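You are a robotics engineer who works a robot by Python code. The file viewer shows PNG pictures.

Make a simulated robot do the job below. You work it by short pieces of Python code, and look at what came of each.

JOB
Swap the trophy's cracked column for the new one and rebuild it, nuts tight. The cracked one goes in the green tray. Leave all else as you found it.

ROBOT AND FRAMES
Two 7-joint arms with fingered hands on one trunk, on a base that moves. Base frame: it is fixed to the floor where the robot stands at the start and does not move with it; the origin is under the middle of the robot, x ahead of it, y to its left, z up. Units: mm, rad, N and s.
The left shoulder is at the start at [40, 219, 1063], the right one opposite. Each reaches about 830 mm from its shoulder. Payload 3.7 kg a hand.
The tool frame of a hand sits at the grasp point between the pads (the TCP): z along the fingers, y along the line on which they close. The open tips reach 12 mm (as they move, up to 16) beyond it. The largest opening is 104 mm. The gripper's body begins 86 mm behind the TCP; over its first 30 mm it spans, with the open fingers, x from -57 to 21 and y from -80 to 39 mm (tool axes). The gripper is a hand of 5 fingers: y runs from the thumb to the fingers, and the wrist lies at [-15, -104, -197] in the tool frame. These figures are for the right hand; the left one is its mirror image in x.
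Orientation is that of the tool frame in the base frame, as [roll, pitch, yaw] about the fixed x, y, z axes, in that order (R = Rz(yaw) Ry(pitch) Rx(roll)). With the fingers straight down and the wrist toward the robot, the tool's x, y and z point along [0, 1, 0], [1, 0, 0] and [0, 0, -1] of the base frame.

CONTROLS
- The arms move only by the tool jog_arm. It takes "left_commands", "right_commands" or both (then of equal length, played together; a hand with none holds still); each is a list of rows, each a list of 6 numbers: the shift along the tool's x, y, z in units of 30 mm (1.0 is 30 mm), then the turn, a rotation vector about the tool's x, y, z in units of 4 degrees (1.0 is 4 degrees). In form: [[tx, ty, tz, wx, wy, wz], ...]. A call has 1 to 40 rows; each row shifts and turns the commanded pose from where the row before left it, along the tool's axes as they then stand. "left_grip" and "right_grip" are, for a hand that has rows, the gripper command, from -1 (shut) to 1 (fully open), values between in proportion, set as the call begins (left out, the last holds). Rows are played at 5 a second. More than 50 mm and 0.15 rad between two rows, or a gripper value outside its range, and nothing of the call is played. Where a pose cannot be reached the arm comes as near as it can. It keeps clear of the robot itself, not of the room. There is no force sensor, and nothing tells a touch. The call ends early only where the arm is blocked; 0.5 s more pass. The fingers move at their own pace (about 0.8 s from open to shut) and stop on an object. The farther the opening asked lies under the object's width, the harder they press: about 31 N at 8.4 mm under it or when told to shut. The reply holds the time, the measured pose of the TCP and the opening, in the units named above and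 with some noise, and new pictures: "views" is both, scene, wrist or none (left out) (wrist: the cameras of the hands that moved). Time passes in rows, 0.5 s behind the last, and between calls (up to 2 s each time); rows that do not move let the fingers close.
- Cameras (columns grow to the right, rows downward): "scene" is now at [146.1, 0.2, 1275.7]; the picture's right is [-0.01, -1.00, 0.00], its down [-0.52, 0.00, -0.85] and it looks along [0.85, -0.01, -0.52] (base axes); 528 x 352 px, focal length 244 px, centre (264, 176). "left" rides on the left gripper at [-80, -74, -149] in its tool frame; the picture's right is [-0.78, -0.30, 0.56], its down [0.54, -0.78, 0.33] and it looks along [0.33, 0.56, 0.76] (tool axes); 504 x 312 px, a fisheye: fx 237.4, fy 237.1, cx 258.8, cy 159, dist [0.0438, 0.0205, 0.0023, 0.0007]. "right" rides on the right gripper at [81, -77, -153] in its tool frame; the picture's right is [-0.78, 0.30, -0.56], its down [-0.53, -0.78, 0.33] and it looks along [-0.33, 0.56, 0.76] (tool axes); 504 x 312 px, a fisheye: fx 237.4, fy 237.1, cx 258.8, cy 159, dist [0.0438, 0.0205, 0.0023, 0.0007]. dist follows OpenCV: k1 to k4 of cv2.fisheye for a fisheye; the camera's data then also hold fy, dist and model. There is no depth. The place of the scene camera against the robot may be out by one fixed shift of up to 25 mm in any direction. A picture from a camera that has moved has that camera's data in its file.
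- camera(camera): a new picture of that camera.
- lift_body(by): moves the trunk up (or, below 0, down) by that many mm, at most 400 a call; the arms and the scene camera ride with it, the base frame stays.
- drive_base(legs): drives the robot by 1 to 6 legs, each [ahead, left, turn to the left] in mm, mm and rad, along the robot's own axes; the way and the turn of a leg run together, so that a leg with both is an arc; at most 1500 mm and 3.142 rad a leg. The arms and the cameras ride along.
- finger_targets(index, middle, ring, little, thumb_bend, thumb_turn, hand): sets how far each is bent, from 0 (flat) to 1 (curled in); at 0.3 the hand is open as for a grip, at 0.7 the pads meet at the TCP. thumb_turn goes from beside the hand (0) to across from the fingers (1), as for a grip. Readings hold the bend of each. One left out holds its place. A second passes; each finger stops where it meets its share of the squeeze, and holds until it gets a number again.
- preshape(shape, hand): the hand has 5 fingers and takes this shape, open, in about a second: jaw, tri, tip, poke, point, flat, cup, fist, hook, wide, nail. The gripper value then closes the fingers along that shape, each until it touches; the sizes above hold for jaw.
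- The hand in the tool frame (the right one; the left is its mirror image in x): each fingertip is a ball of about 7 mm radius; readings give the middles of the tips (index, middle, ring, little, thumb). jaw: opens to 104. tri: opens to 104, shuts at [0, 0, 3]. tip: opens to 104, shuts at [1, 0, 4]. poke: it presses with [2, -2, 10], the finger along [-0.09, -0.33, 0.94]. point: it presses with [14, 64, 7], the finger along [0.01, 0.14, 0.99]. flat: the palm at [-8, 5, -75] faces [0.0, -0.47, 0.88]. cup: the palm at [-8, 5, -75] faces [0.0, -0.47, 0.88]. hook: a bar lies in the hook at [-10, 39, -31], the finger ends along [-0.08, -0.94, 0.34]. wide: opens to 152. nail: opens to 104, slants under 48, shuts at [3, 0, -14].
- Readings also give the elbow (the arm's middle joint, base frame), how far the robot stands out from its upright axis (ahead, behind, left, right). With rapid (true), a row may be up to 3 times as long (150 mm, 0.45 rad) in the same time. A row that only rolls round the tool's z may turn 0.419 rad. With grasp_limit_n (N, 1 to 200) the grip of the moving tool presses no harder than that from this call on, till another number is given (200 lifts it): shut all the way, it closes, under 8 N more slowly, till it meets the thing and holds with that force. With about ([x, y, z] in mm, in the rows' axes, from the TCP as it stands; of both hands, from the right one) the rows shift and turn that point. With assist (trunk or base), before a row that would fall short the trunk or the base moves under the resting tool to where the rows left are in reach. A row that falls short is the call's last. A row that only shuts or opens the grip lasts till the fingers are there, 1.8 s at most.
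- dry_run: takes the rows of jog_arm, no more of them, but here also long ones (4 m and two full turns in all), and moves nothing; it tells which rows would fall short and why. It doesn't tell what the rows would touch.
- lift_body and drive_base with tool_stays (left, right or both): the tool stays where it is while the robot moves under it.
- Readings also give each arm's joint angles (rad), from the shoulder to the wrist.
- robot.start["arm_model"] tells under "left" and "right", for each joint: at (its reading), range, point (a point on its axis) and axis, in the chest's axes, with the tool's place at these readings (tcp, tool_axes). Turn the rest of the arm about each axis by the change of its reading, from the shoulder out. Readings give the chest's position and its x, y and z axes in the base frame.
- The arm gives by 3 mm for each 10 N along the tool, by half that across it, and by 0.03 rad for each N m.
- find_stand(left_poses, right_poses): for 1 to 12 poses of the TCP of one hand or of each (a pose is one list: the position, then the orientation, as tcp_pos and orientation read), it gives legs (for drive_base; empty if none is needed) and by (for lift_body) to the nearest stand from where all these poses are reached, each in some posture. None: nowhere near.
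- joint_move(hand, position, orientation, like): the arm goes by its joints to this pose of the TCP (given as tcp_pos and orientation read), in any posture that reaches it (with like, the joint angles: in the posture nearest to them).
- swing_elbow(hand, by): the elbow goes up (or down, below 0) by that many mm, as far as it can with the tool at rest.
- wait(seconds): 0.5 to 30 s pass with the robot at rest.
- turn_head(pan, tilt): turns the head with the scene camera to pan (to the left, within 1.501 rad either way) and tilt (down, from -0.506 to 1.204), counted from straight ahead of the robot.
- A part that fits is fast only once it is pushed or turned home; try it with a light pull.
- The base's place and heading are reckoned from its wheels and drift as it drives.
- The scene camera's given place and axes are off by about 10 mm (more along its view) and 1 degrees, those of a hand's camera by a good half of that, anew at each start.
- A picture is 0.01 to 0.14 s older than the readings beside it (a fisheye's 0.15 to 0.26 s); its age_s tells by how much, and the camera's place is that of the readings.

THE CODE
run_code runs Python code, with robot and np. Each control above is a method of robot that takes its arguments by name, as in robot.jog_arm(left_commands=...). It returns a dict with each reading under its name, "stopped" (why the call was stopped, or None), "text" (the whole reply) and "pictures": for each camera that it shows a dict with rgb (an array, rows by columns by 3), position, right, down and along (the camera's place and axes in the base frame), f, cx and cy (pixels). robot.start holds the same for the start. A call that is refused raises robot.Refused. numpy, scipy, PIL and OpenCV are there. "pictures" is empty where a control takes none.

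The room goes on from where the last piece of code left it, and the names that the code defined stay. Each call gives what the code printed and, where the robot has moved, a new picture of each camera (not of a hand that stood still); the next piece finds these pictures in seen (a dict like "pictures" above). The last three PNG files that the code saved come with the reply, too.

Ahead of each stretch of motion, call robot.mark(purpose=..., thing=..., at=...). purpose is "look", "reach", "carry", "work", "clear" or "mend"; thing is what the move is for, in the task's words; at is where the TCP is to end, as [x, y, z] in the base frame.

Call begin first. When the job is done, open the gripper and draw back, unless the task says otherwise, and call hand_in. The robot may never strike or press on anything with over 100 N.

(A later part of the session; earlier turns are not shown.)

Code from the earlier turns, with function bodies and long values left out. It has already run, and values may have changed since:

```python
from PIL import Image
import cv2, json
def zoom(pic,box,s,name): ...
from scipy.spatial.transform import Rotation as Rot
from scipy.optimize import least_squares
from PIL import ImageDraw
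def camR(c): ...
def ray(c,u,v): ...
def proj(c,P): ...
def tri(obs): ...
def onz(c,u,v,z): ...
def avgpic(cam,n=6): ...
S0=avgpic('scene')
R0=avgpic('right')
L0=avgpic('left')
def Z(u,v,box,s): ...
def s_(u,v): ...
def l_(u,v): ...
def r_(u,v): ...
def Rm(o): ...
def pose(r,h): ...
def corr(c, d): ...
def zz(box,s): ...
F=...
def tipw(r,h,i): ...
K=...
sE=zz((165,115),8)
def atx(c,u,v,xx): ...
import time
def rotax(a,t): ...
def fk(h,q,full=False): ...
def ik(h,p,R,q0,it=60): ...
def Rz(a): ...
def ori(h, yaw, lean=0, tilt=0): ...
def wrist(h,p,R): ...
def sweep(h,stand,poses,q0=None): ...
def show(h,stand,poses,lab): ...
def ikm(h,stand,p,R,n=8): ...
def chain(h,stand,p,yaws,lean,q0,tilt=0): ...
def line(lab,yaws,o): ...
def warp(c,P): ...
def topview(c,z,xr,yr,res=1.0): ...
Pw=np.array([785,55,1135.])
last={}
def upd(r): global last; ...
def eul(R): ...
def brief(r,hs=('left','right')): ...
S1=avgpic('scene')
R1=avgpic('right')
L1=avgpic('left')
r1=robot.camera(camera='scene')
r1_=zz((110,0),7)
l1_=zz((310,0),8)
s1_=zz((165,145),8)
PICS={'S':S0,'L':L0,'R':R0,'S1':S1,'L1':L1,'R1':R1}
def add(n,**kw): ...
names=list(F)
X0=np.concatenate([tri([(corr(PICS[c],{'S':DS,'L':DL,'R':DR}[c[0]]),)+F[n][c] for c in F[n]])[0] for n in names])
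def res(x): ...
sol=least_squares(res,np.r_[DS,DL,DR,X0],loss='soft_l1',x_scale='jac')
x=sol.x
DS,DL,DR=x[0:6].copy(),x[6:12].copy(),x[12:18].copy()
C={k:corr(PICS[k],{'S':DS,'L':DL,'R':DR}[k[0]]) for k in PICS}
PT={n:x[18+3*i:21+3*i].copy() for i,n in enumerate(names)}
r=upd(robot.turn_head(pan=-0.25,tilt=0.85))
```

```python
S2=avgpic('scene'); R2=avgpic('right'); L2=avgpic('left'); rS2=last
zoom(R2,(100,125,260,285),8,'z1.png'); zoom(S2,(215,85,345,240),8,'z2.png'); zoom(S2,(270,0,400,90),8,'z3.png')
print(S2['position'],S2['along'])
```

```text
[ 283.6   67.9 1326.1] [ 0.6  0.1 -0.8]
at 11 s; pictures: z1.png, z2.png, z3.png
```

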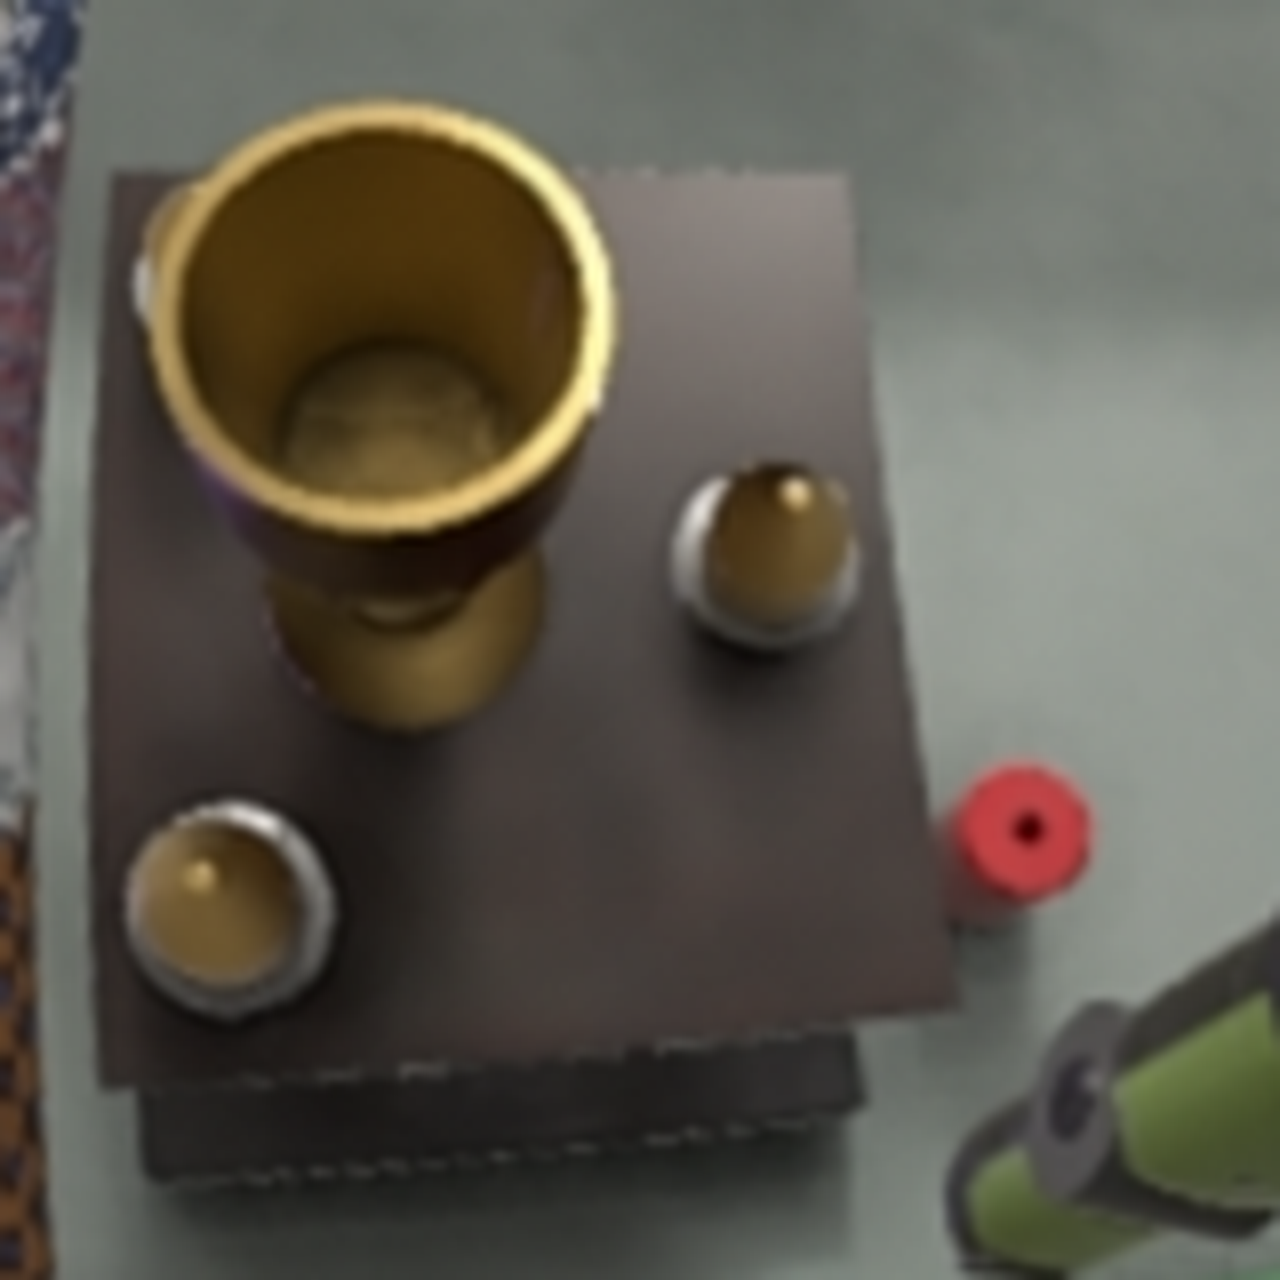

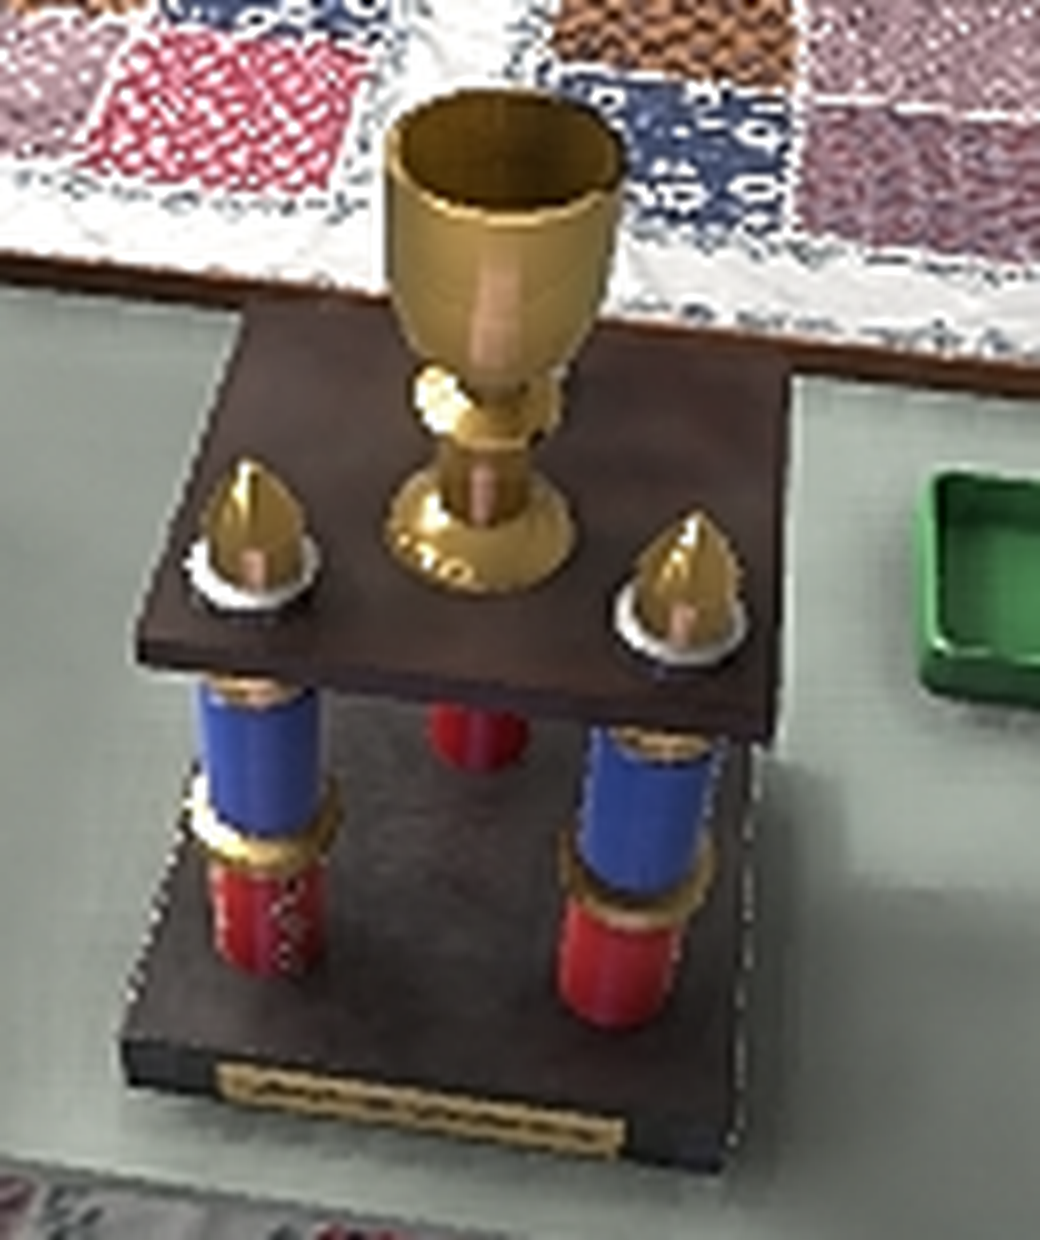

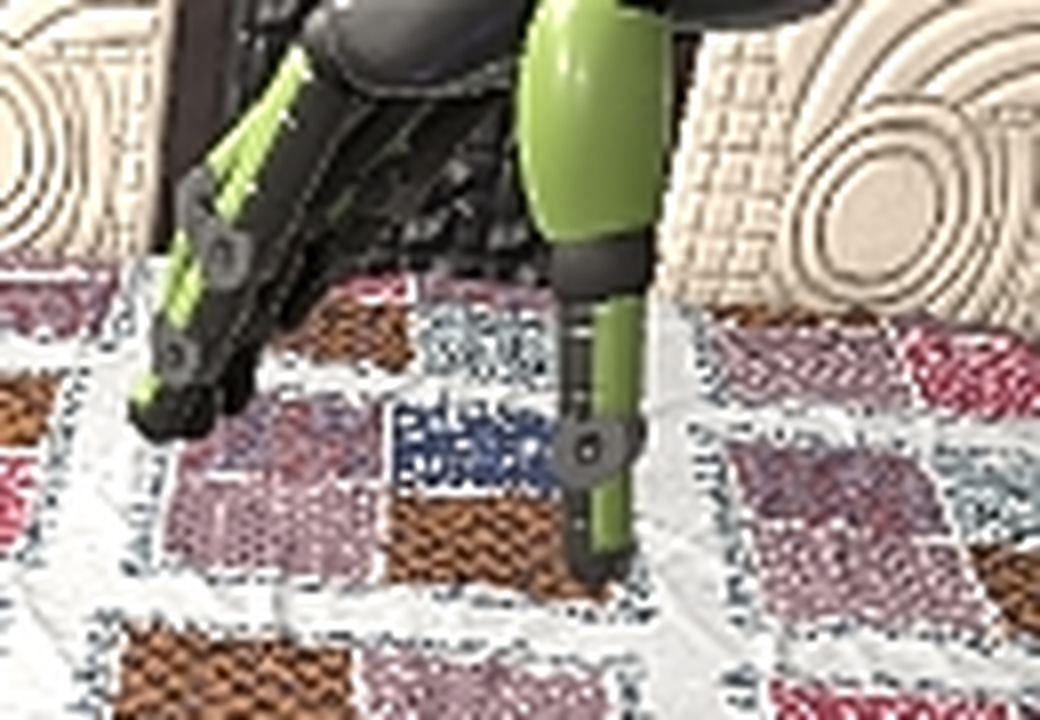

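```python
open('/workdir/runs/start0/fit.py','w').write('''
from scipy.ndimage import map_coordinates, gaussian_filter
from scipy.interpolate import PchipInterpolator
# primitives: ('box',name,R,centre,half) ; ('rev',name,origin,R,prof(z,r array),opts)
def T3(x,y,z,yaw): return Rz(yaw),np.array([x,y,z])
def contours(prim,Cp):
    out=[]  # (P,Tangent) with fixed counts
    if prim[0]=='box':
        _,n,R,c,hf=prim
        for ax in range(3):
            a,b=[i for i in range(3) if i!=ax]
            m=prim_n.get((n,ax)) or prim_n.setdefault((n,ax),max(2,int(hf[ax]*2/9)))
            s=(np.arange(m)+0.5)/m*2-1
            for sa in (-1,1):
                for sb in (-1,1):
                    P=np.zeros((m,3)); P[:,ax]=s*(hf[ax]-2); P[:,a]=sa*hf[a]; P[:,b]=sb*hf[b]
                    out.append((P@R.T+c,np.tile(R[:,ax],(m,1)),np.ones(m,bool)))
    else:
        _,n,o,R,pr,op=prim; Cl=R.T@(Cp-o); D=np.hypot(Cl[0],Cl[1]); f0=np.arctan2(Cl[1],Cl[0])
        if op.get('sil',True):
            m=op.get('m',10); z0,z1=pr[0,0],pr[-1,0]; zs=z0+(z1-z0)*(np.arange(m)+0.5)/m
            fn=PchipInterpolator(pr[:,0],pr[:,1]); r=fn(zs); dr=fn(zs,1)
            cs=(r+dr*(Cl[2]-zs))/D; ok=np.abs(cs)<0.97; a=np.arccos(np.clip(cs,-1,1))
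            for sg in (-1,1):
                ph=f0+sg*a; P=np.c_[r*np.cos(ph),r*np.sin(ph),zs]
                N=np.c_[np.cos(ph),np.sin(ph),-dr]; T=np.cross(N,Cl-P); T/=np.linalg.norm(T,axis=1)[:,None]
                out.append((P@R.T+o,T@R.T,ok))
        for z,r in op.get('circ',[]):
            m=op.get('mc',24); ph=np.arange(m)*2*np.pi/m
            P=np.c_[r*np.cos(ph),r*np.sin(ph),np.full(m,z)]; T=np.c_[-np.sin(ph),np.cos(ph),np.zeros(m)]
            out.append((P@R.T+o,T@R.T,np.ones(m,bool)))
        if 'torus' in op:   # outer outline of a disc with a round edge
            z,r,e=op['torus']; m=op.get('mc',24); ph=np.arange(m)*2*np.pi/m
            Q=np.c_[(r-e)*np.cos(ph),(r-e)*np.sin(ph),np.full(m,z)]; T=np.c_[-np.sin(ph),np.cos(ph),np.zeros(m)]
            N=np.cross(T,Cl-Q); N/=np.linalg.norm(N,axis=1)[:,None]; N*=np.sign(N[:,0]*np.cos(ph)+N[:,1]*np.sin(ph))[:,None]
            out.append(((Q+e*N)@R.T+o,T@R.T,np.ones(m,bool)))
    if not out: return np.zeros((0,3)),np.zeros((0,3)),np.zeros(0,bool)
    return tuple(np.concatenate([o[i] for o in out]) for i in range(3))
prim_n={}
def inside(prim,X,mg):
    if prim[0]=='box':
        _,n,R,c,hf=prim; return np.all(np.abs((X-c)@R)<np.array(hf)+mg,axis=-1)
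    _,n,o,R,pr,op=prim; Q=(X-o)@R
    return (Q[...,2]>pr[0,0]-mg)&(Q[...,2]<pr[-1,0]+mg)&(np.hypot(Q[...,0],Q[...,1])<np.interp(Q[...,2],pr[:,0],pr[:,1])+mg)
def visible(prims,P,Cp,own):
    d=Cp-P; d/=np.linalg.norm(d,axis=1)[:,None]; s=np.r_[np.arange(1.5,30,1.5),np.arange(30,330,3.)]
    X=P[:,None,:]+d[:,None,:]*s[None,:,None]; v=np.ones(len(P),bool)
    for j,pm in enumerate(prims):
        hit=inside(pm,X,-0.6).any(1); far=inside(pm,X[:,9:],1.0).any(1)&(own!=j)
        v&=~(hit|far)
    return v
def allcont(prims,Cp):
    cs=[contours(pm,Cp) for pm in prims]
    return np.concatenate([c[0] for c in cs]),np.concatenate([c[1] for c in cs]),np.concatenate([c[2] for c in cs]),np.concatenate([np.full(len(c[0]),j) for j,c in enumerate(cs)])
def findedges(c,prims,rad=3.,mask=None,only=None,thr=5.):
    Cp=np.array(c['position']); P,T,ok,own=allcont(prims,Cp)
    if only is not None: ok=ok&np.array([only(prims[j][1]) for j in own])
    idx=np.where(ok)[0]; ok[idx]=visible(prims,P[idx],Cp,own[idx])
    uv=proj(c,P); t=proj(c,P+T*0.5)-uv; tl=np.linalg.norm(t,axis=1); t/=np.maximum(tl,1e-9)[:,None]; n=np.c_[-t[:,1],t[:,0]]
    H,W=c['rgb'].shape[:2]; ok&=(uv[:,0]>4)&(uv[:,0]<W-5)&(uv[:,1]>4)&(uv[:,1]<H-5)&((P-Cp)@np.array(c['along'])>0)
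    if mask is not None:
        ii=np.clip(np.round(uv).astype(int),0,[W-1,H-1]); ok&=~mask[ii[:,1],ii[:,0]]
    idx=np.where(ok)[0]; im=c['rgb'].astype(float); s=np.arange(-rad-0.5,rad+0.51,0.25)
    prof=0
    for k in (-0.7,0,0.7):
        X=uv[idx,None,:]+n[idx,None,:]*s[None,:,None]+k*t[idx,None,:]
        prof=prof+np.stack([map_coordinates(im[...,ch],[X[...,1],X[...,0]],order=3,mode='nearest') for ch in range(3)],-1)/3
    g=np.linalg.norm(prof[:,4:]-prof[:,:-4],axis=-1); sc=s[2:-2]
    pk=np.zeros_like(g,bool); pk[:,1:-1]=(g[:,1:-1]>=g[:,:-2])&(g[:,1:-1]>g[:,2:])
    score=np.where(pk,np.sqrt(g)*np.exp(-0.5*(sc/(rad*0.6))**2),0); j=score.argmax(1); a=np.arange(len(idx))
    good=(score[a,j]>0)&(g[a,j]>thr); j=np.clip(j,1,len(sc)-2)
    den=g[a,j-1]-2*g[a,j]+g[a,j+1]; off=sc[j]+0.25*np.clip(0.5*(g[a,j-1]-g[a,j+1])/np.where(np.abs(den)<1e-9,-1,den),-1,1)
    w=np.minimum(1,g[a,j]/25)
    idx=idx[good]
    return dict(idx=idx,uv=uv[idx]+n[idx]*off[good,None],n=n[idx],w=w[good],own=own[idx],shown=uv[ok])
def edgeres(c,prims,E):
    if len(E['idx'])<2: return np.zeros(0)
    P=allcont(prims,np.array(c['position']))[0][E['idx']]
    return np.sum((proj(c,P)-E['uv'])*E['n'],1)*E['w']
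def overlay(c,pts,box,s,name=None,pts2=None):
    im=Image.fromarray(c['rgb']).crop(box); im=im.resize((im.width*s,im.height*s),Image.BICUBIC); d=ImageDraw.Draw(im)
    for pp,col in ((pts2,(255,0,255)),(pts,(0,255,255))):
        if pp is None: continue
        for u,v in np.atleast_2d(pp):
            x=(u+0.5-box[0])*s; y=(v+0.5-box[1])*s; d.ellipse([x-1.5,y-1.5,x+1.5,y+1.5],fill=col)
    if name: im.save(name)
    return im
''')
exec(open('/workdir/runs/start0/fit.py').read())
# trophy model; origin at cup axis, z = table top
SH=dict(bx0=-82,bx1=97,by=97,bh=30,px0=-62,px1=86,py=83.5,pz=194,pt=10,rr=66.5,rc=16.5,hred=58,hring=10,rring=22,hblue=62,rw=17,hw=7,
        n0=11.5,n1=13,n2=12.5,n3=8.5,nh=38,cupz=312,cupr=29,cupi=25.5,footr=24)
def rodxy(s): return {'FL':np.array([-s['rr']/2,s['rr']*0.8660]),'FR':np.array([-s['rr']/2,-s['rr']*0.8660]),'B':np.array([s['rr'],0])}
I3=np.eye(3)
def cyl(n,o,r,h,R=I3,circ=(),m=8,**k): return ('rev',n,np.array(o,float),R,np.array([[0,r],[h,r]],float),dict(m=m,circ=list(circ),**k))
def nutprim(n,o,s,R=I3): 
    h=s['nh']; return ('rev',n,np.array(o,float),R,np.array([[0,s['n0']],[0.25*h,s['n1']],[0.5*h,s['n2']],[0.75*h,s['n3']],[h,1.0]]),dict(m=14,circ=[(0.3,s['n0'])]))
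def discprim(n,o,r,h,R=I3): return ('rev',n,np.array(o,float),R,np.array([[0,r-h*0.35],[h/2,r],[h,r-h*0.35]]),dict(sil=False,torus=(h/2,r,h/2)))
def trophy(ps,s,nuts=('FL','FR','B'),washers=('FL','FR','B'),plate=True):
    R=Rz(ps[3]); o=np.array(ps[:3],float); W=lambda x,y,z:o+R@np.array([x,y,z]); pm=[]
    pm.append(('box','base',R,W((s['bx0']+s['bx1'])/2,0,s['bh']/2),[(s['bx1']-s['bx0'])/2,s['by'],s['bh']/2]))
    for k,(x,y) in rodxy(s).items():
        z=s['bh']; pm.append(cyl('red'+k,W(x,y,z),s['rc'],s['hred'],R,[(0.2,s['rc'])])); z+=s['hred']
        pm.append(discprim('ring'+k,W(x,y,z),s['rring'],s['hring'],R)); z+=s['hring']
        pm.append(cyl('blue'+k,W(x,y,z),s['rc'],s['hblue'],R,[(0.2,s['rc'])])); z+=s['hblue']
        pm.append(cyl('cap'+k,W(x,y,z),14,s['pz']-s['pt']-z,R,sil=False))
        if k in washers: pm.append(discprim('wash'+k,W(x,y,s['pz']),s['rw'],s['hw'],R))
        if k in nuts: pm.append(nutprim('nut'+k,W(x,y,s['pz']+s['hw']),s,R))
    if plate: pm+=plateprims(W(0,0,s['pz']),R,s)
    return pm
def plateprims(o,R,s):
    W=lambda x,y,z:o+R@np.array([x,y,z]); hz=s['cupz']-s['pz']
    return [('box','plate',R,W((s['px0']+s['px1'])/2,0,-s['pt']/2),[(s['px1']-s['px0'])/2,s['py'],s['pt']/2]),
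     ('rev','cup',W(0,0,0),R,np.array([[0,s['footr']],[8,12],[35,11],[40,18],[48,10],[65,23],[85,28],[hz,s['cupr']]],float),dict(sil=False,circ=[(0.7,s['footr']),(hz,s['cupr']),(hz,s['cupi'])],mc=36))]
def handmask(h):
    m=np.zeros((312,504),np.uint8)
    poly=np.array([(256,142),(280,124),(320,110),(350,112),(400,160),(470,192),(504,196),(504,312),(375,312),(345,280),(335,245),(280,270),(240,290),(215,284),(218,262),(262,230),(272,200),(318,176),(290,174)])
    if h=='left': poly=np.c_[516-poly[:,0],poly[:,1]-6]
    cv2.fillPoly(m,[poly.astype(np.int32)],1); return m>0
HM={'R':handmask('right'),'L':handmask('left'),'S':None}
PICS.update(S2=S2,R2=R2,L2=L2)
TP0=np.array([702,110.5,767,0.])
ims=[overlay(corr(R2,DR),findedges(corr(R2,DR),trophy(TP0,SH),mask=HM['R'])['shown'],(100,125,260,285),5),
     overlay(corr(S2,DS),findedges(corr(S2,DS),trophy(TP0,SH))['shown'],(215,85,345,245),5)]
def hcat(ims,name):
    W=sum(i.width for i in ims); H=max(i.height for i in ims); o=Image.new('RGB',(W,H)); x=0
    for i in ims: o.paste(i,(x,0)); x+=i.width
    o.save(name)
hcat(ims,'z1.png')
hcat([overlay(corr(R1,DR),findedges(corr(R1,DR),trophy(TP0,SH),mask=HM['R'])['shown'],(120,0,250,150),6),
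      overlay(corr(L1,DL),findedges(corr(L1,DL),trophy(TP0,SH),mask=HM['L'])['shown'],(310,0,460,130),6)],'z2.png')
```

```text
at 11 s; pictures: z1.png, z2.png
```

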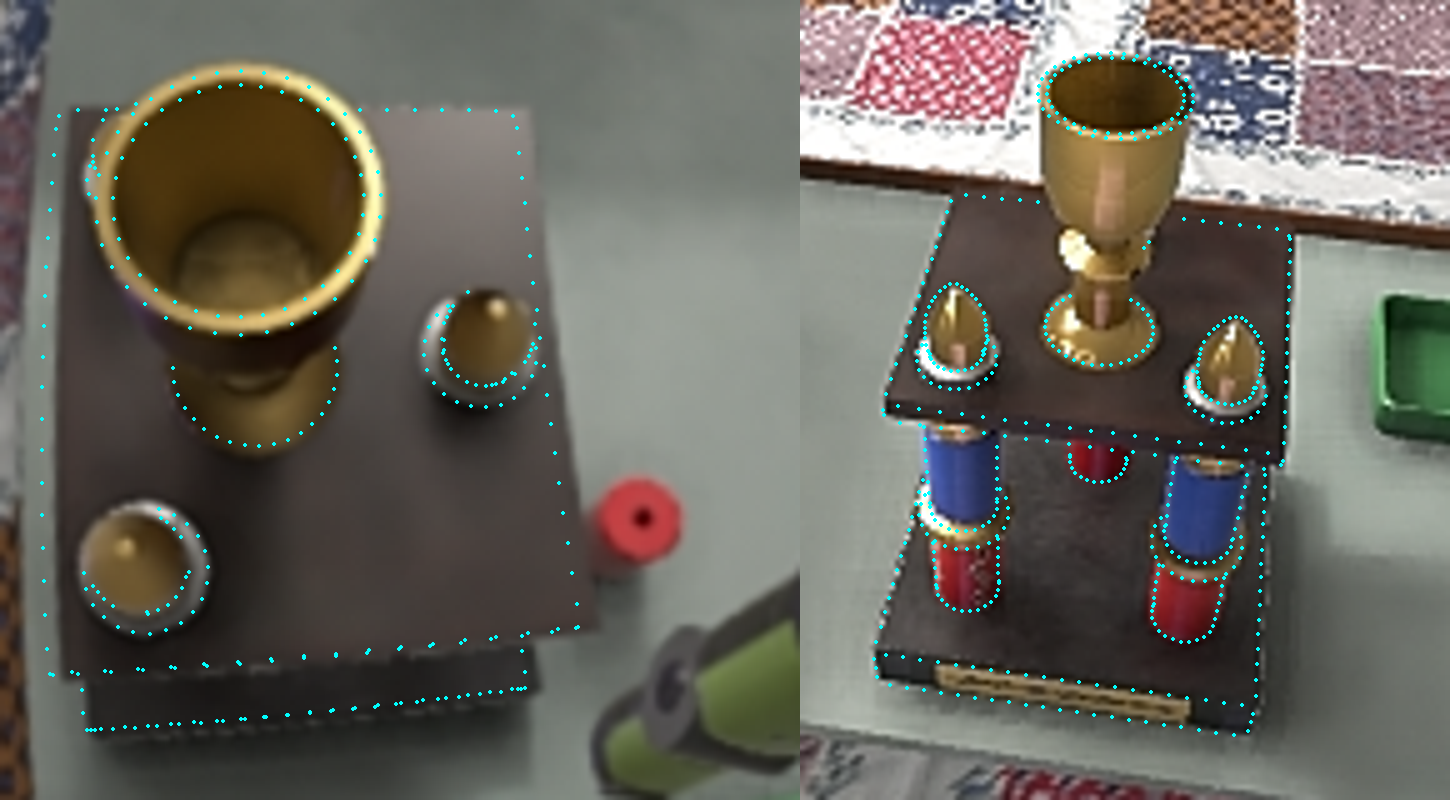

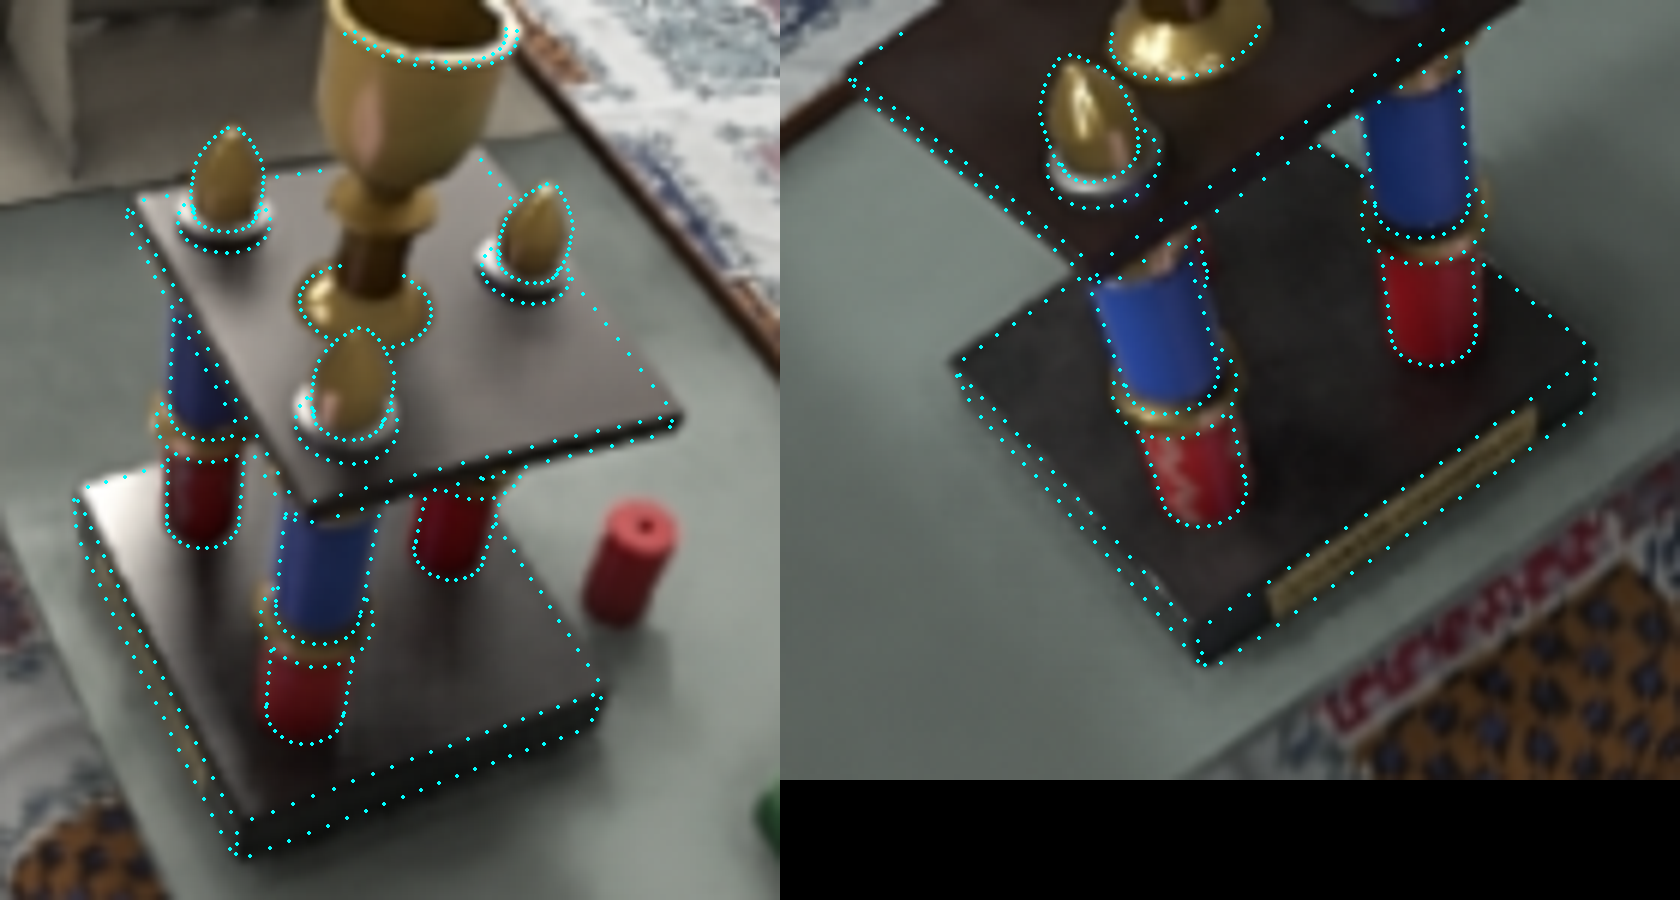

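```python
open('/workdir/runs/start0/ba.py','w').write('''
class BA:
    def __init__(s): s.v={}; s.pr={}; s.blocks=[]
    def var(s,n,val,prior=None,sig=None,step=0.05):
        val=np.atleast_1d(np.array(val,float)); s.v[n]=val.copy()
        s.pr[n]=(val.copy() if prior is None else np.array(prior,float)*np.ones(len(val)), (1e3 if sig is None else np.array(sig,float))*np.ones(len(val)), np.array(step,float)*np.ones(len(val)))
    def solve(s,blocks,it=3,c=1.5):
        ns=list(s.v); off={}; N=0
        for n in ns: off[n]=N; N+=len(s.v[n])
        for k in range(it):
            H=np.zeros((N,N)); g=np.zeros(N); s.rms=[]
            for n in ns:
                p,sg,_=s.pr[n]; i=off[n]+np.arange(len(p)); H[i,i]+=1/sg**2; g[i]+=(s.v[n]-p)/sg**2
            for deps,fn,wt in blocks:
                r0=fn(s.v)
                if len(r0)==0: s.rms.append(0); continue
                J=[];ii=[]
                for n in deps:
                    for j in range(len(s.v[n])):
                        if s.pr[n][1][j]<1e-6: continue
                        h=s.pr[n][2][j]; s.v[n][j]+=h; J.append((fn(s.v)-r0)/h); s.v[n][j]-=h; ii.append(off[n]+j)
                J=np.array(J).T; w=wt/(1+(r0/c)**2); ii=np.array(ii)
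                H[np.ix_(ii,ii)]+=J.T@(J*w[:,None]); g[ii]+=J.T@(w*r0); s.rms.append(round(float(np.median(np.abs(r0))),2))
            d=-np.linalg.solve(H,g)
            for n in ns: s.v[n]+=d[off[n]:off[n]+len(s.v[n])]
        Cv=np.linalg.inv(H); s.sd={n:np.sqrt(np.diag(Cv)[off[n]:off[n]+len(s.v[n])]) for n in ns}
CST=[0.05]*3+[1e-4]*3
''')
exec(open('/workdir/runs/start0/ba.py').read())
SH.update(px0=-57.5,px1=90.5,bx0=-79,bx1=100)
SK=list(SH)
B=BA()
B.var('S',DS,0,[15]*3+[0.015]*3,CST); B.var('L',DL,0,[5,5,9]+[0.009]*3,CST); B.var('R',DR,0,[5,5,9]+[0.009]*3,CST)
B.var('sh',[SH[k] for k in SK],None,5); B.var('tz',[767.]); B.var('t0',[702,110.5,0],None,[50,50,0.1],[.05,.05,1e-4]); B.var('t1',[702,110.5,0],None,[50,50,0.1],[.05,.05,1e-4])
STAND={k:('t1' if k[-1]=='2' else 't0') for k in PICS}
for k in PICS: B.var('e'+k,np.zeros(6),0,[6]*3+[0.004]*3 if k=='S2' else [0.6]*3+[0.002]*3,CST)
FAR=['tabFR','stFR','stBR','stTop','gus','gusT','night','plug','headL','yel']
for n in FAR: B.var(n,PT[n],None,1e3,0.2)
def camv(v,k): return corr(PICS[k],v[k[0]]+v['e'+k])
def tpose(v,t): return np.r_[v[t][:2],v['tz'],v[t][2]]
def shv(v): return dict(zip(SK,v['sh']))
MODEL={}
def modelv(v,k): return MODEL[k](v) if k in MODEL else trophy(tpose(v,STAND[k]),shv(v))
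K+= [('S2',tipw(rS2,'right',4),zz((270,0),8)(598,555)),('S2',tipw(rS2,'right',0),zz((270,0),8)(155,412))]
EDG={}
def runba(keys,rad,it=2):
    bl=[]
    for k in keys:
        E=EDG[k]=findedges(camv(B.v,k),modelv(B.v,k),rad,HM[k[0]])
        bl.append(([k[0],'e'+k,'sh','tz',STAND[k]],(lambda v,k=k,E=E:edgeres(camv(v,k),modelv(v,k),E)/0.4),0.25))
    for n in FAR:
        for k in F[n]: bl.append(([k[0],'e'+k,n],(lambda v,k=k,n=n:(proj(camv(v,k),v[n])-F[n][k])/0.7),1))
    for k,P,uv in K: bl.append(([k[0],'e'+k],(lambda v,k=k,P=P,uv=uv:(proj(camv(v,k),P)-uv)/1.5),1))
    B.solve(bl,it); print(B.rms[:len(keys)])
def report():
    for k in 'SLR': print(k,B.v[k][:3],np.round(np.degrees(B.v[k][3:]),2).tolist(),'sd',B.sd[k][:3])
    print({k:round(v,1) for k,v in shv(B.v).items()})
    for t in [n for n in B.v if n[0]=='t' and n[1:].isdigit()]: print(t,tpose(B.v,t)[:3],round(np.degrees(B.v[t][2]),2),B.sd[t],B.sd['tz'])
t0=time.time()
for rad in (3,2.5,2,1.5): runba(list(PICS),rad)
print(time.time()-t0); report()
def ov(k,box,s): 
    E=findedges(camv(B.v,k),modelv(B.v,k),1.5,HM[k[0]]); return overlay(PICS[k],E['shown'],box,s)
hcat([ov('R2',(100,125,260,285),5),ov('S2',(215,85,345,245),5)],'z1.png')
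hcat([ov('R1',(120,0,250,150),6),ov('L1',(310,0,460,130),6)],'z2.png')
```

```text
[0.75, 1.37, 0.83, 0.64, 1.0, 0.87, 0.91, 0.61, 0.33]
[0.62, 0.96, 0.73, 0.56, 0.72, 0.71, 0.72, 0.49, 0.29]
[0.6, 0.78, 0.54, 0.59, 0.65, 0.7, 0.63, 0.42, 0.28]
[0.57, 0.71, 0.5, 0.55, 0.6, 0.67, 0.57, 0.38, 0.27]
68.96539211273193
S [ -7.1 -18.5   9.1] [0.17, 1.63, 0.16] sd [1.4 1.4 1.3]
L [  1.2   7.  -17.5] [-0.06, -0.01, 0.16] sd [0.9 1.  1.4]
R [ 5.7 -0.  -2. ] [-0.01, -0.45, -0.16] sd [0.9 0.8 1.2]
{'bx0': np.float64(-79.0), 'bx1': np.float64(101.3), 'by': np.float64(98.5), 'bh': np.float64(30.2), 'px0': np.float64(-57.8), 'px1': np.float64(91.1), 'py': np.float64(84.4), 'pz': np.float64(192.8), 'pt': np.float64(11.1), 'rr': np.float64(65.8), 'rc': np.float64(17.4), 'hred': np.float64(61.0), 'hring': np.float64(3.5), 'rring': np.float64(22.8), 'hblue': np.float64(62.0), 'rw': np.float64(17.5), 'hw': np.float64(9.2), 'n0': np.float64(12.7), 'n1': np.float64(12.9), 'n2': np.float64(12.1), 'n3': np.float64(6.8), 'nh': np.float64(34.2), 'cupz': np.float64(311.9), 'cupr': np.float64(28.9), 'cupi': np.float64(25.6), 'footr': np.float64(25.8)}
t0 [701.  110.6 769.5] 0.09 [1.2 0.6 0. ] [1.7]
t1 [702.2 108.9 769.5] 0.02 [1.1 1.  0. ] [1.7]
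at 11 s; pictures: z1.png, z2.png
```

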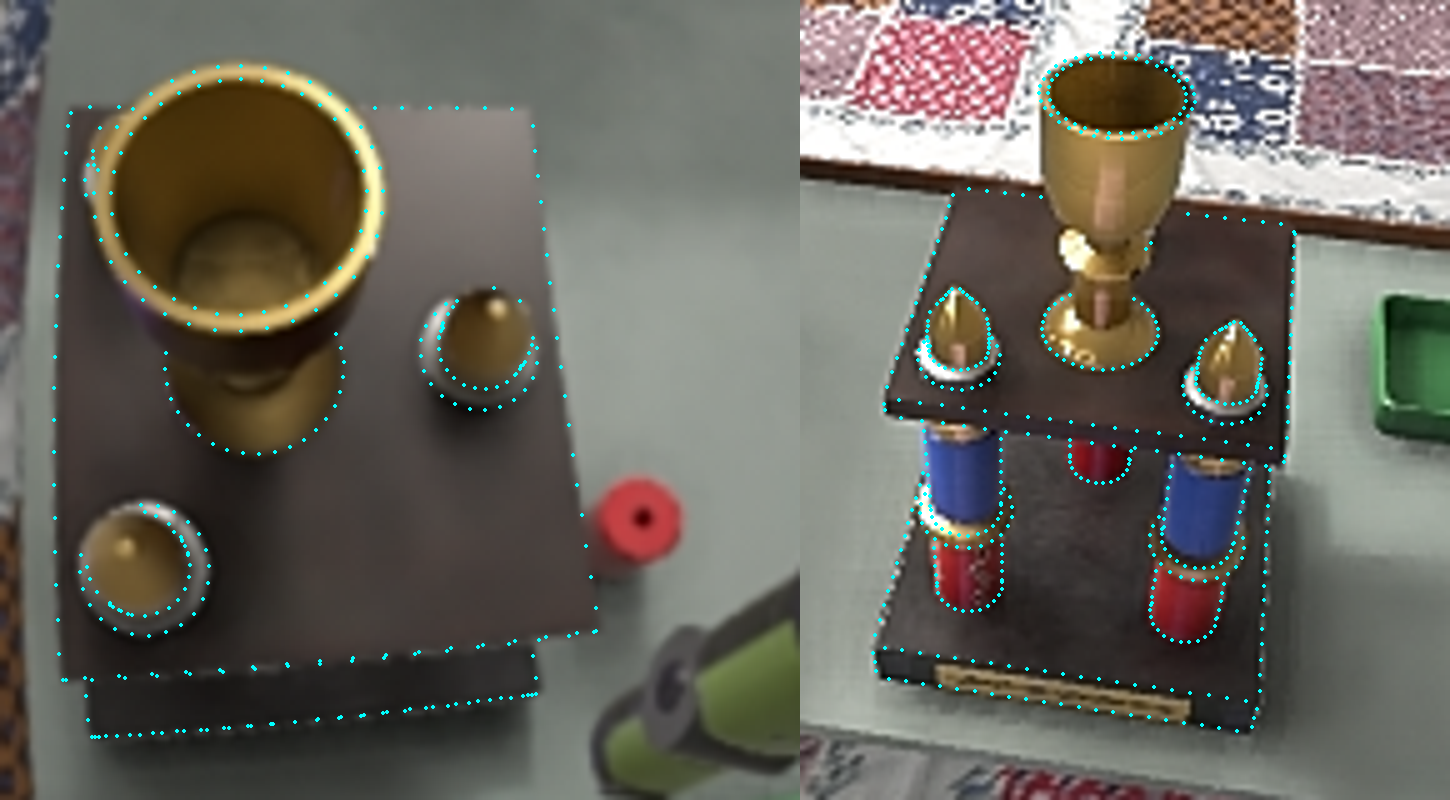

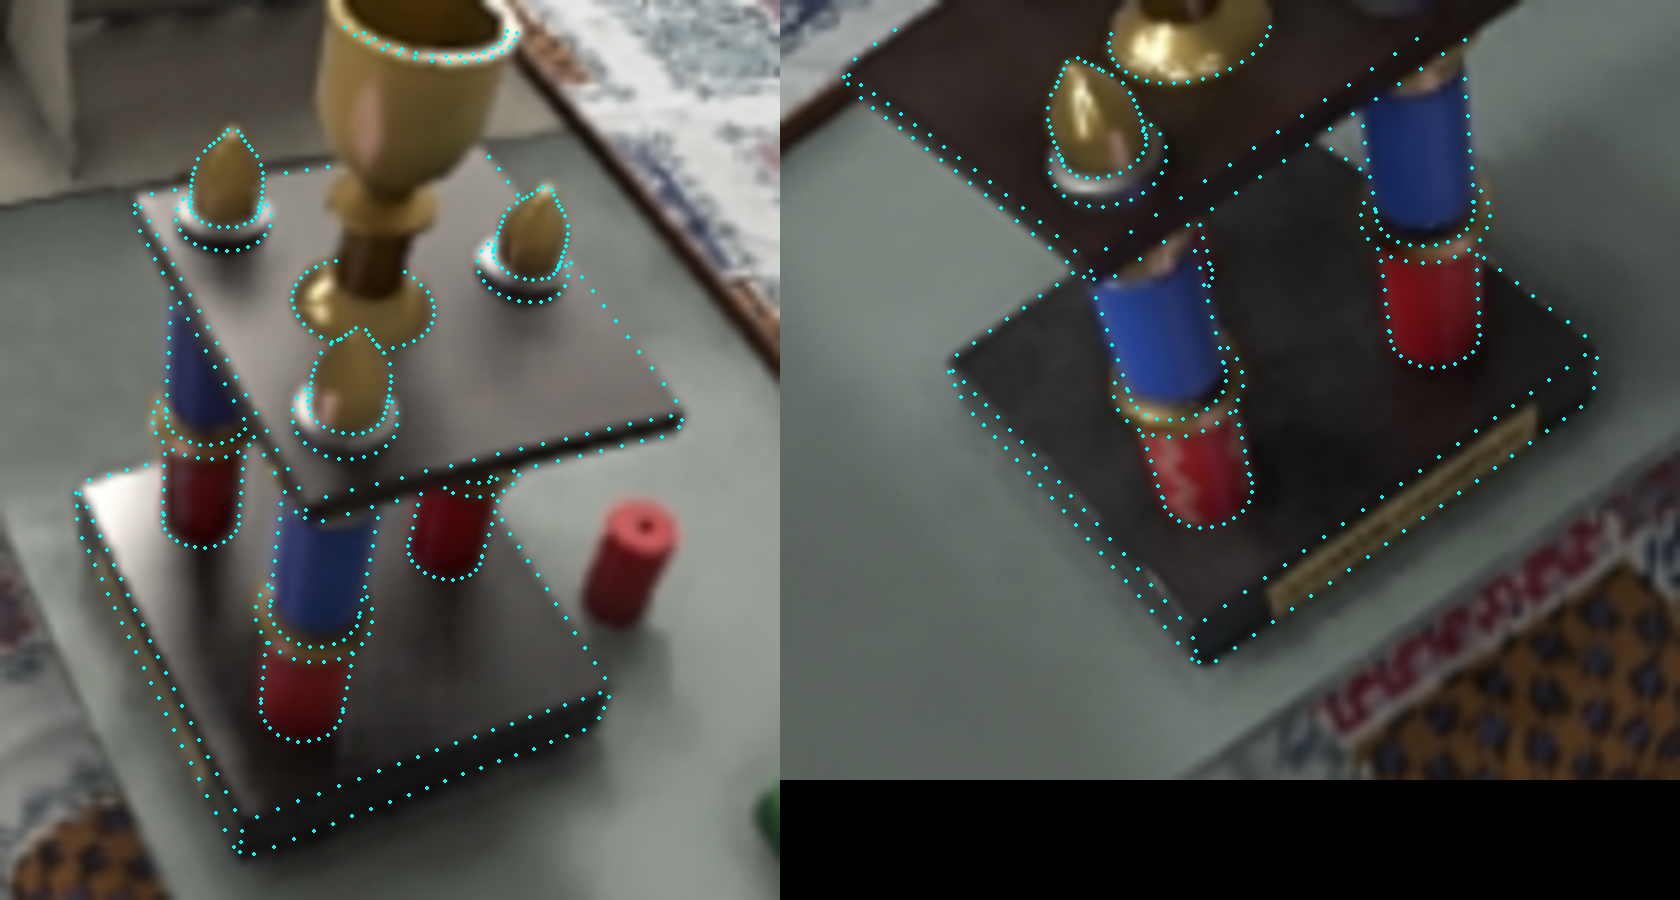

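```python
ps=[robot.camera(camera='right')['pictures']['right'] for i in range(5)]
print(np.array([q['position'] for q in ps]), np.array([q['along'] for q in ps])*1000)
from scipy.spatial.transform import Slerp
def torows(p0,R0,poses):
    rows=[]
    for p,R in poses:
        rows.append(np.r_[R0.T@(p-p0)/30, Rot.from_matrix(R0.T@R).as_rotvec()/np.radians(4)].tolist()); p0,R0=p,R
    return rows
def ease(n):
    # fractions with a soft start and end
    w=np.ones(n)
    if n>=6: w[0]=0.5; w[-1]=0.35; w[-2]=0.7
    elif n>=3: w[0]=0.7; w[-1]=0.55
    return np.cumsum(w)/w.sum()
def path(p0,R0,wps,step=30,ang=0.12,blend=True,n=None):
    # wps: list of (p,R); corners are rounded a little
    P=[np.array(p0,float)]+[np.array(w[0],float) for w in wps]; Rs_=[R0]+[w[1] for w in wps]
    L=[max(np.linalg.norm(P[i+1]-P[i])/step,np.linalg.norm(Rot.from_matrix(Rs_[i].T@Rs_[i+1]).as_rotvec())/ang,1e-6) for i in range(len(wps))]
    cum=np.r_[0,np.cumsum(L)]
    if n is None:
        n=max(1,int(np.ceil(cum[-1])))
        while np.diff(np.r_[0,ease(n)]).max()*cum[-1]>1.001: n+=1
    s=np.minimum(ease(n)*cum[-1],cum[-1]); sl=Slerp(cum,Rot.from_matrix(np.array(Rs_))); P=np.array(P)
    return [(np.array([np.interp(t,cum,P[:,i]) for i in range(3)]),sl(t).as_matrix()) for t in s]
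def arc(c,off,R0,dyaw,n,dz=0):
    # tool turns about the vertical through c; off = the axis point in the tool frame
    return [(c+[0,0,dz*f]-Rz(np.radians(dyaw*f))@R0@off,Rz(np.radians(dyaw*f))@R0) for f in ease(n)]
TP=tpose(B.v,'t1'); SHP=shv(B.v)
def rod(k,z,tp=None):
    tp=TP if tp is None else tp
    return np.r_[tp[:2]+Rz(tp[3])[:2,:2]@rodxy(SHP)[k],z]
print([rod(k,0) for k in ('FL','FR','B')])
p0,R0_=pose(last,'right'); off=np.array([-2.,0,3]); c=rod('B',982); Ra=ori('right',35,13)
pl=path(p0,R0_,[(c-Ra@off+[0,0,60],Ra),(c-Ra@off,Ra)])+arc(c,off,Ra,80,12)
print(robot.dry_run(right_commands=torows(p0,R0_,pl))['text'], len(pl))
```

```text
[[ 704.7    8.  1300.1]
 [ 704.7    8.  1300.1]
 [ 704.7    8.  1300.1]
 [ 704.7    8.  1300.1]
 [ 704.7    8.  1300.1]] [[ 429.9  390.6 -814. ]
 [ 429.9  390.6 -814. ]
 [ 429.9  390.6 -814. ]
 [ 429.9  390.6 -814. ]
 [ 429.9  390.6 -814. ]]
[array([669.3, 165.9,   0. ]), array([669.3,  51.9,   0. ]), array([768. , 108.9,   0. ])]
every row is in reach
right fingertips at the last pose, as now bent (base frame): [[736.0, 158.0, 983.0], [751.0, 166.0, 978.0], [767.0, 173.0, 979.0], [785.0, 179.0, 994.0], [791.0, 54.0, 983.0]] 20
at 11 s; pictures: scene
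```

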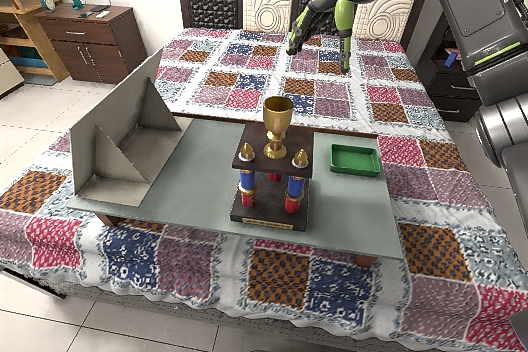

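```python
def handspheres(h,w,ringw=None,tips=None):
    a=w/2+7; rw=a if ringw is None else ringw/2+7; S=[]
    def seg(p,q,r0,r1,n=5):
        for t in np.linspace(0,1,n): S.append(np.r_[np.array(p)*(1-t)+np.array(q)*t,r0*(1-t)+r1*t])
    mid=np.array([2,-(0.45*a+0.55*58)-2,-48]); seg([0,-a,2.5],mid,7,11); seg(mid+[0,-2,-12],[3,-58,-95],14,16)
    for x,x1,aa,z in ((6,11,a,3),(-11,-10,a,4),(-28,-29,rw,0),(-43,-48,rw,-19)):
        pip=np.array([(x+x1)/2,38+0.27*aa,-45+z*0.5]); seg([x,aa,z],pip,7,10); seg(pip,[x1,27,-95],10,11)
    for x in np.linspace(-45,9,4):
        for y in np.linspace(-68,27,7):
            for z in (-98,-116): S.append([x,y,z,12])
    S+=[[-15,-65,-145,40],[-15,-104,-197,55],[81,-77,-153,27],[55,-80,-160,15],[30,-80,-160,15]]
    S=np.array(S,float)
    if h=='left': S[:,0]*=-1
    return S
def sdf(prim,X):
    if prim[0]=='box':
        _,n,R,c,hf=prim; q=np.abs((X-c)@R)-np.array(hf); return np.linalg.norm(np.maximum(q,0),axis=-1)+np.minimum(q.max(-1),0)
    _,n,o,R,pr,op=prim; Q=(X-o)@R; rr=np.hypot(Q[:,0],Q[:,1]); zs=np.linspace(pr[0,0],pr[-1,0],40); r=np.interp(zs,pr[:,0],pr[:,1])
    return np.sqrt(np.maximum(rr[:,None]-r[None],0)**2+(Q[:,2,None]-zs[None])**2).min(1)
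def clear(h,poses,w,prims,ringw=None,skip=(),top=4):
    S=handspheres(h,w,ringw); best={}
    for i,(p,R) in enumerate(poses):
        X=S[:,:3]@R.T+p
        for pm in prims:
            if pm[1] in skip: continue
            d=sdf(pm,X)-S[:,3]; j=d.argmin()
            if pm[1] not in best or d[j]<best[pm[1]][0]: best[pm[1]]=(round(float(d[j]),1),i,S[j,:3].round().tolist())
    return sorted([(v[0],k,v[1],v[2]) for k,v in best.items()])[:top]
LOG=[]
def jog(h,poses,grip=None,p0R0=None,pad=0,**kw):
    p0,R0=pose(last,h) if p0R0 is None else p0R0
    rows=torows(p0,R0,poses)+[[0]*6]*pad
    a={h+'_commands':rows}
    if grip is not None: a[h+'_grip']=grip
    r=upd(robot.jog_arm(**a,**kw)); 
    if poses:
        p,R=pose(r,h); e=(p-poses[-1][0], np.degrees(Rot.from_matrix(R@poses[-1][1].T).as_rotvec()))
        print(h,len(rows),'rows ->',p,'err',e[0],e[1],'w',r[h+'_grip_width'],'t',r['t'])
    LOG.append(r['text']); return r
def G(w): return float(np.clip(w/52-1,-1,1))
prims=trophy(TP,SHP)
Rpre=ori('right',55,13)
pl=path(p0,R0_,[(c-Rpre@off+[6,0,75],Rpre),(c-Rpre@off+[0,0,45],Rpre)],step=25)
print(clear('right',pl,60,prims,104)); 
for yw in (30,35,40,115,120): print(yw,clear('right',[(c-ori('right',yw,13)@off,ori('right',yw,13))],42,prims,104,top=3))
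robot.mark(purpose='reach',thing='rear nut of the trophy',at=(c-Ra@off).tolist())
r=upd(robot.preshape(shape='tri',hand='right')); print(r['right_fingertips'],r['right_bend'])
p0,R0_=pose(last,'right')
pl=path(p0,R0_,[(c-Rpre@off+[6,0,75],Rpre),(c-Rpre@off+[0,0,45],Rpre)],step=25)
r=jog('right',pl,G(44)); print(r['right_fingertips'],r['right_bend'])
```

```text
[(19.5, 'cup', 6, [0.0, -40.0, -10.0]), (33.9, 'nutB', 6, [-11.0, 37.0, 4.0]), (50.6, 'washB', 6, [-11.0, 37.0, 4.0]), (54.8, 'plate', 6, [-11.0, 37.0, 4.0])]
30 [(2.4, 'cup', 0, [2.0, -48.0, -60.0]), (8.3, 'nutB', 0, [0.0, -28.0, 2.0]), (9.6, 'washB', 0, [-11.0, 28.0, 4.0])]
35 [(6.6, 'cup', 0, [2.0, -48.0, -60.0]), (8.3, 'nutB', 0, [0.0, -28.0, 2.0]), (9.6, 'washB', 0, [-11.0, 28.0, 4.0])]
40 [(8.3, 'nutB', 0, [0.0, -28.0, 2.0]), (9.6, 'washB', 0, [-11.0, 28.0, 4.0]), (9.8, 'plate', 0, [-11.0, 28.0, 4.0])]
115 [(8.3, 'nutB', 0, [0.0, -28.0, 2.0]), (9.6, 'washB', 0, [-11.0, 28.0, 4.0]), (9.7, 'plate', 0, [-11.0, 28.0, 4.0])]
120 [(8.3, 'nutB', 0, [0.0, -28.0, 2.0]), (9.6, 'washB', 0, [-11.0, 28.0, 4.0]), (9.7, 'plate', 0, [-11.0, 28.0, 4.0])]
[[7.8, 58.6, 2.8], [-9.0, 58.7, 4.0], [-24.4, -7.0, -52.2], [-37.1, -8.3, -55.9], [0.3, -58.8, 2.4]] [0.31, 0.3, 0.93, 0.92, 0.3, 0.97]
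right 7 rows -> [ 767.4  109.6 1030.8] err [ 0.4 -0.1  0.4] [-0.2 -0.1  0.1] w 43.6 t 14.0
[[9.2, 29.4, 3.1], [-9.1, 29.7, 4.0], [-25.3, -7.1, -55.0], [-36.6, -8.2, -61.8], [0.0, -29.2, 2.9]] [0.53, 0.53, 0.95, 0.96, 0.52, 1.0]
at 14 s; pictures: scene, right
```

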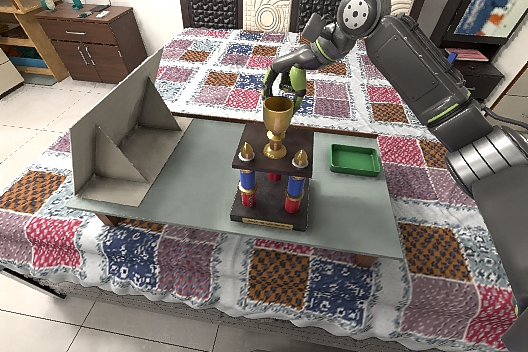

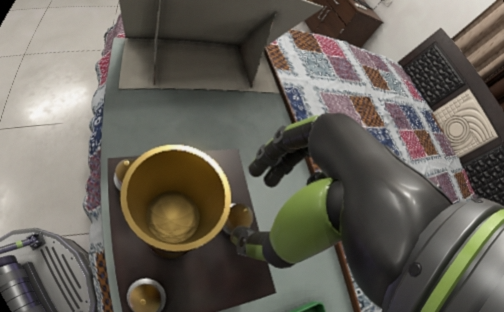

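```python
def snap(k,cam,n=4,stand='t1'):
    PICS[k]=avgpic(cam,n); STAND[k]=stand; READ[k]=last
    B.var('e'+k,np.zeros(6),0,[0.6]*3+[0.002]*3,CST); return PICS[k]
READ={}
def cc(c,h): return corr(c,B.v[h[0].upper()])
def fingermask(c,r,h,base=True):
    m=np.zeros((312,504),np.uint8); p,R=pose(r,h)
    S=handspheres(h,r[h+'_grip_width'],0); S=S[(S[:,2]>-100)]
    S=np.vstack([S,np.c_[np.array(r[h+'_fingertips']),np.full(5,7.)]]); X=S[:,:3]@R.T+p; uv=proj(c,X); d=np.linalg.norm(X-c['position'],axis=1)
    for (u,v),rr,dd in zip(uv,S[:,3],d): cv2.circle(m,(int(u),int(v)),int(237*rr/dd+4),1,-1)
    mm=HM[h[0].upper()].copy()
    if h=='right': mm[:,:300]=False
    else: mm[:,216:]=False
    return (m>0)|mm
snap('R3','right')
c3=camv(B.v,'R3'); MASK={'R3':fingermask(c3,last,'right')}
E=findedges(c3,prims,2,MASK['R3'])
tips=np.array([tipw(last,'right',i) for i in range(5)])
overlay(PICS['R3'],E['shown'],(100,120,330,312),6,'z1.png',proj(c3,tips))
Image.fromarray((PICS['R3']['rgb']*np.where(MASK['R3'],0.5,1)[...,None]).astype(np.uint8)).resize((1008,624)).save('z2.png')
```

```text
at 14 s; pictures: z1.png, z2.png
```

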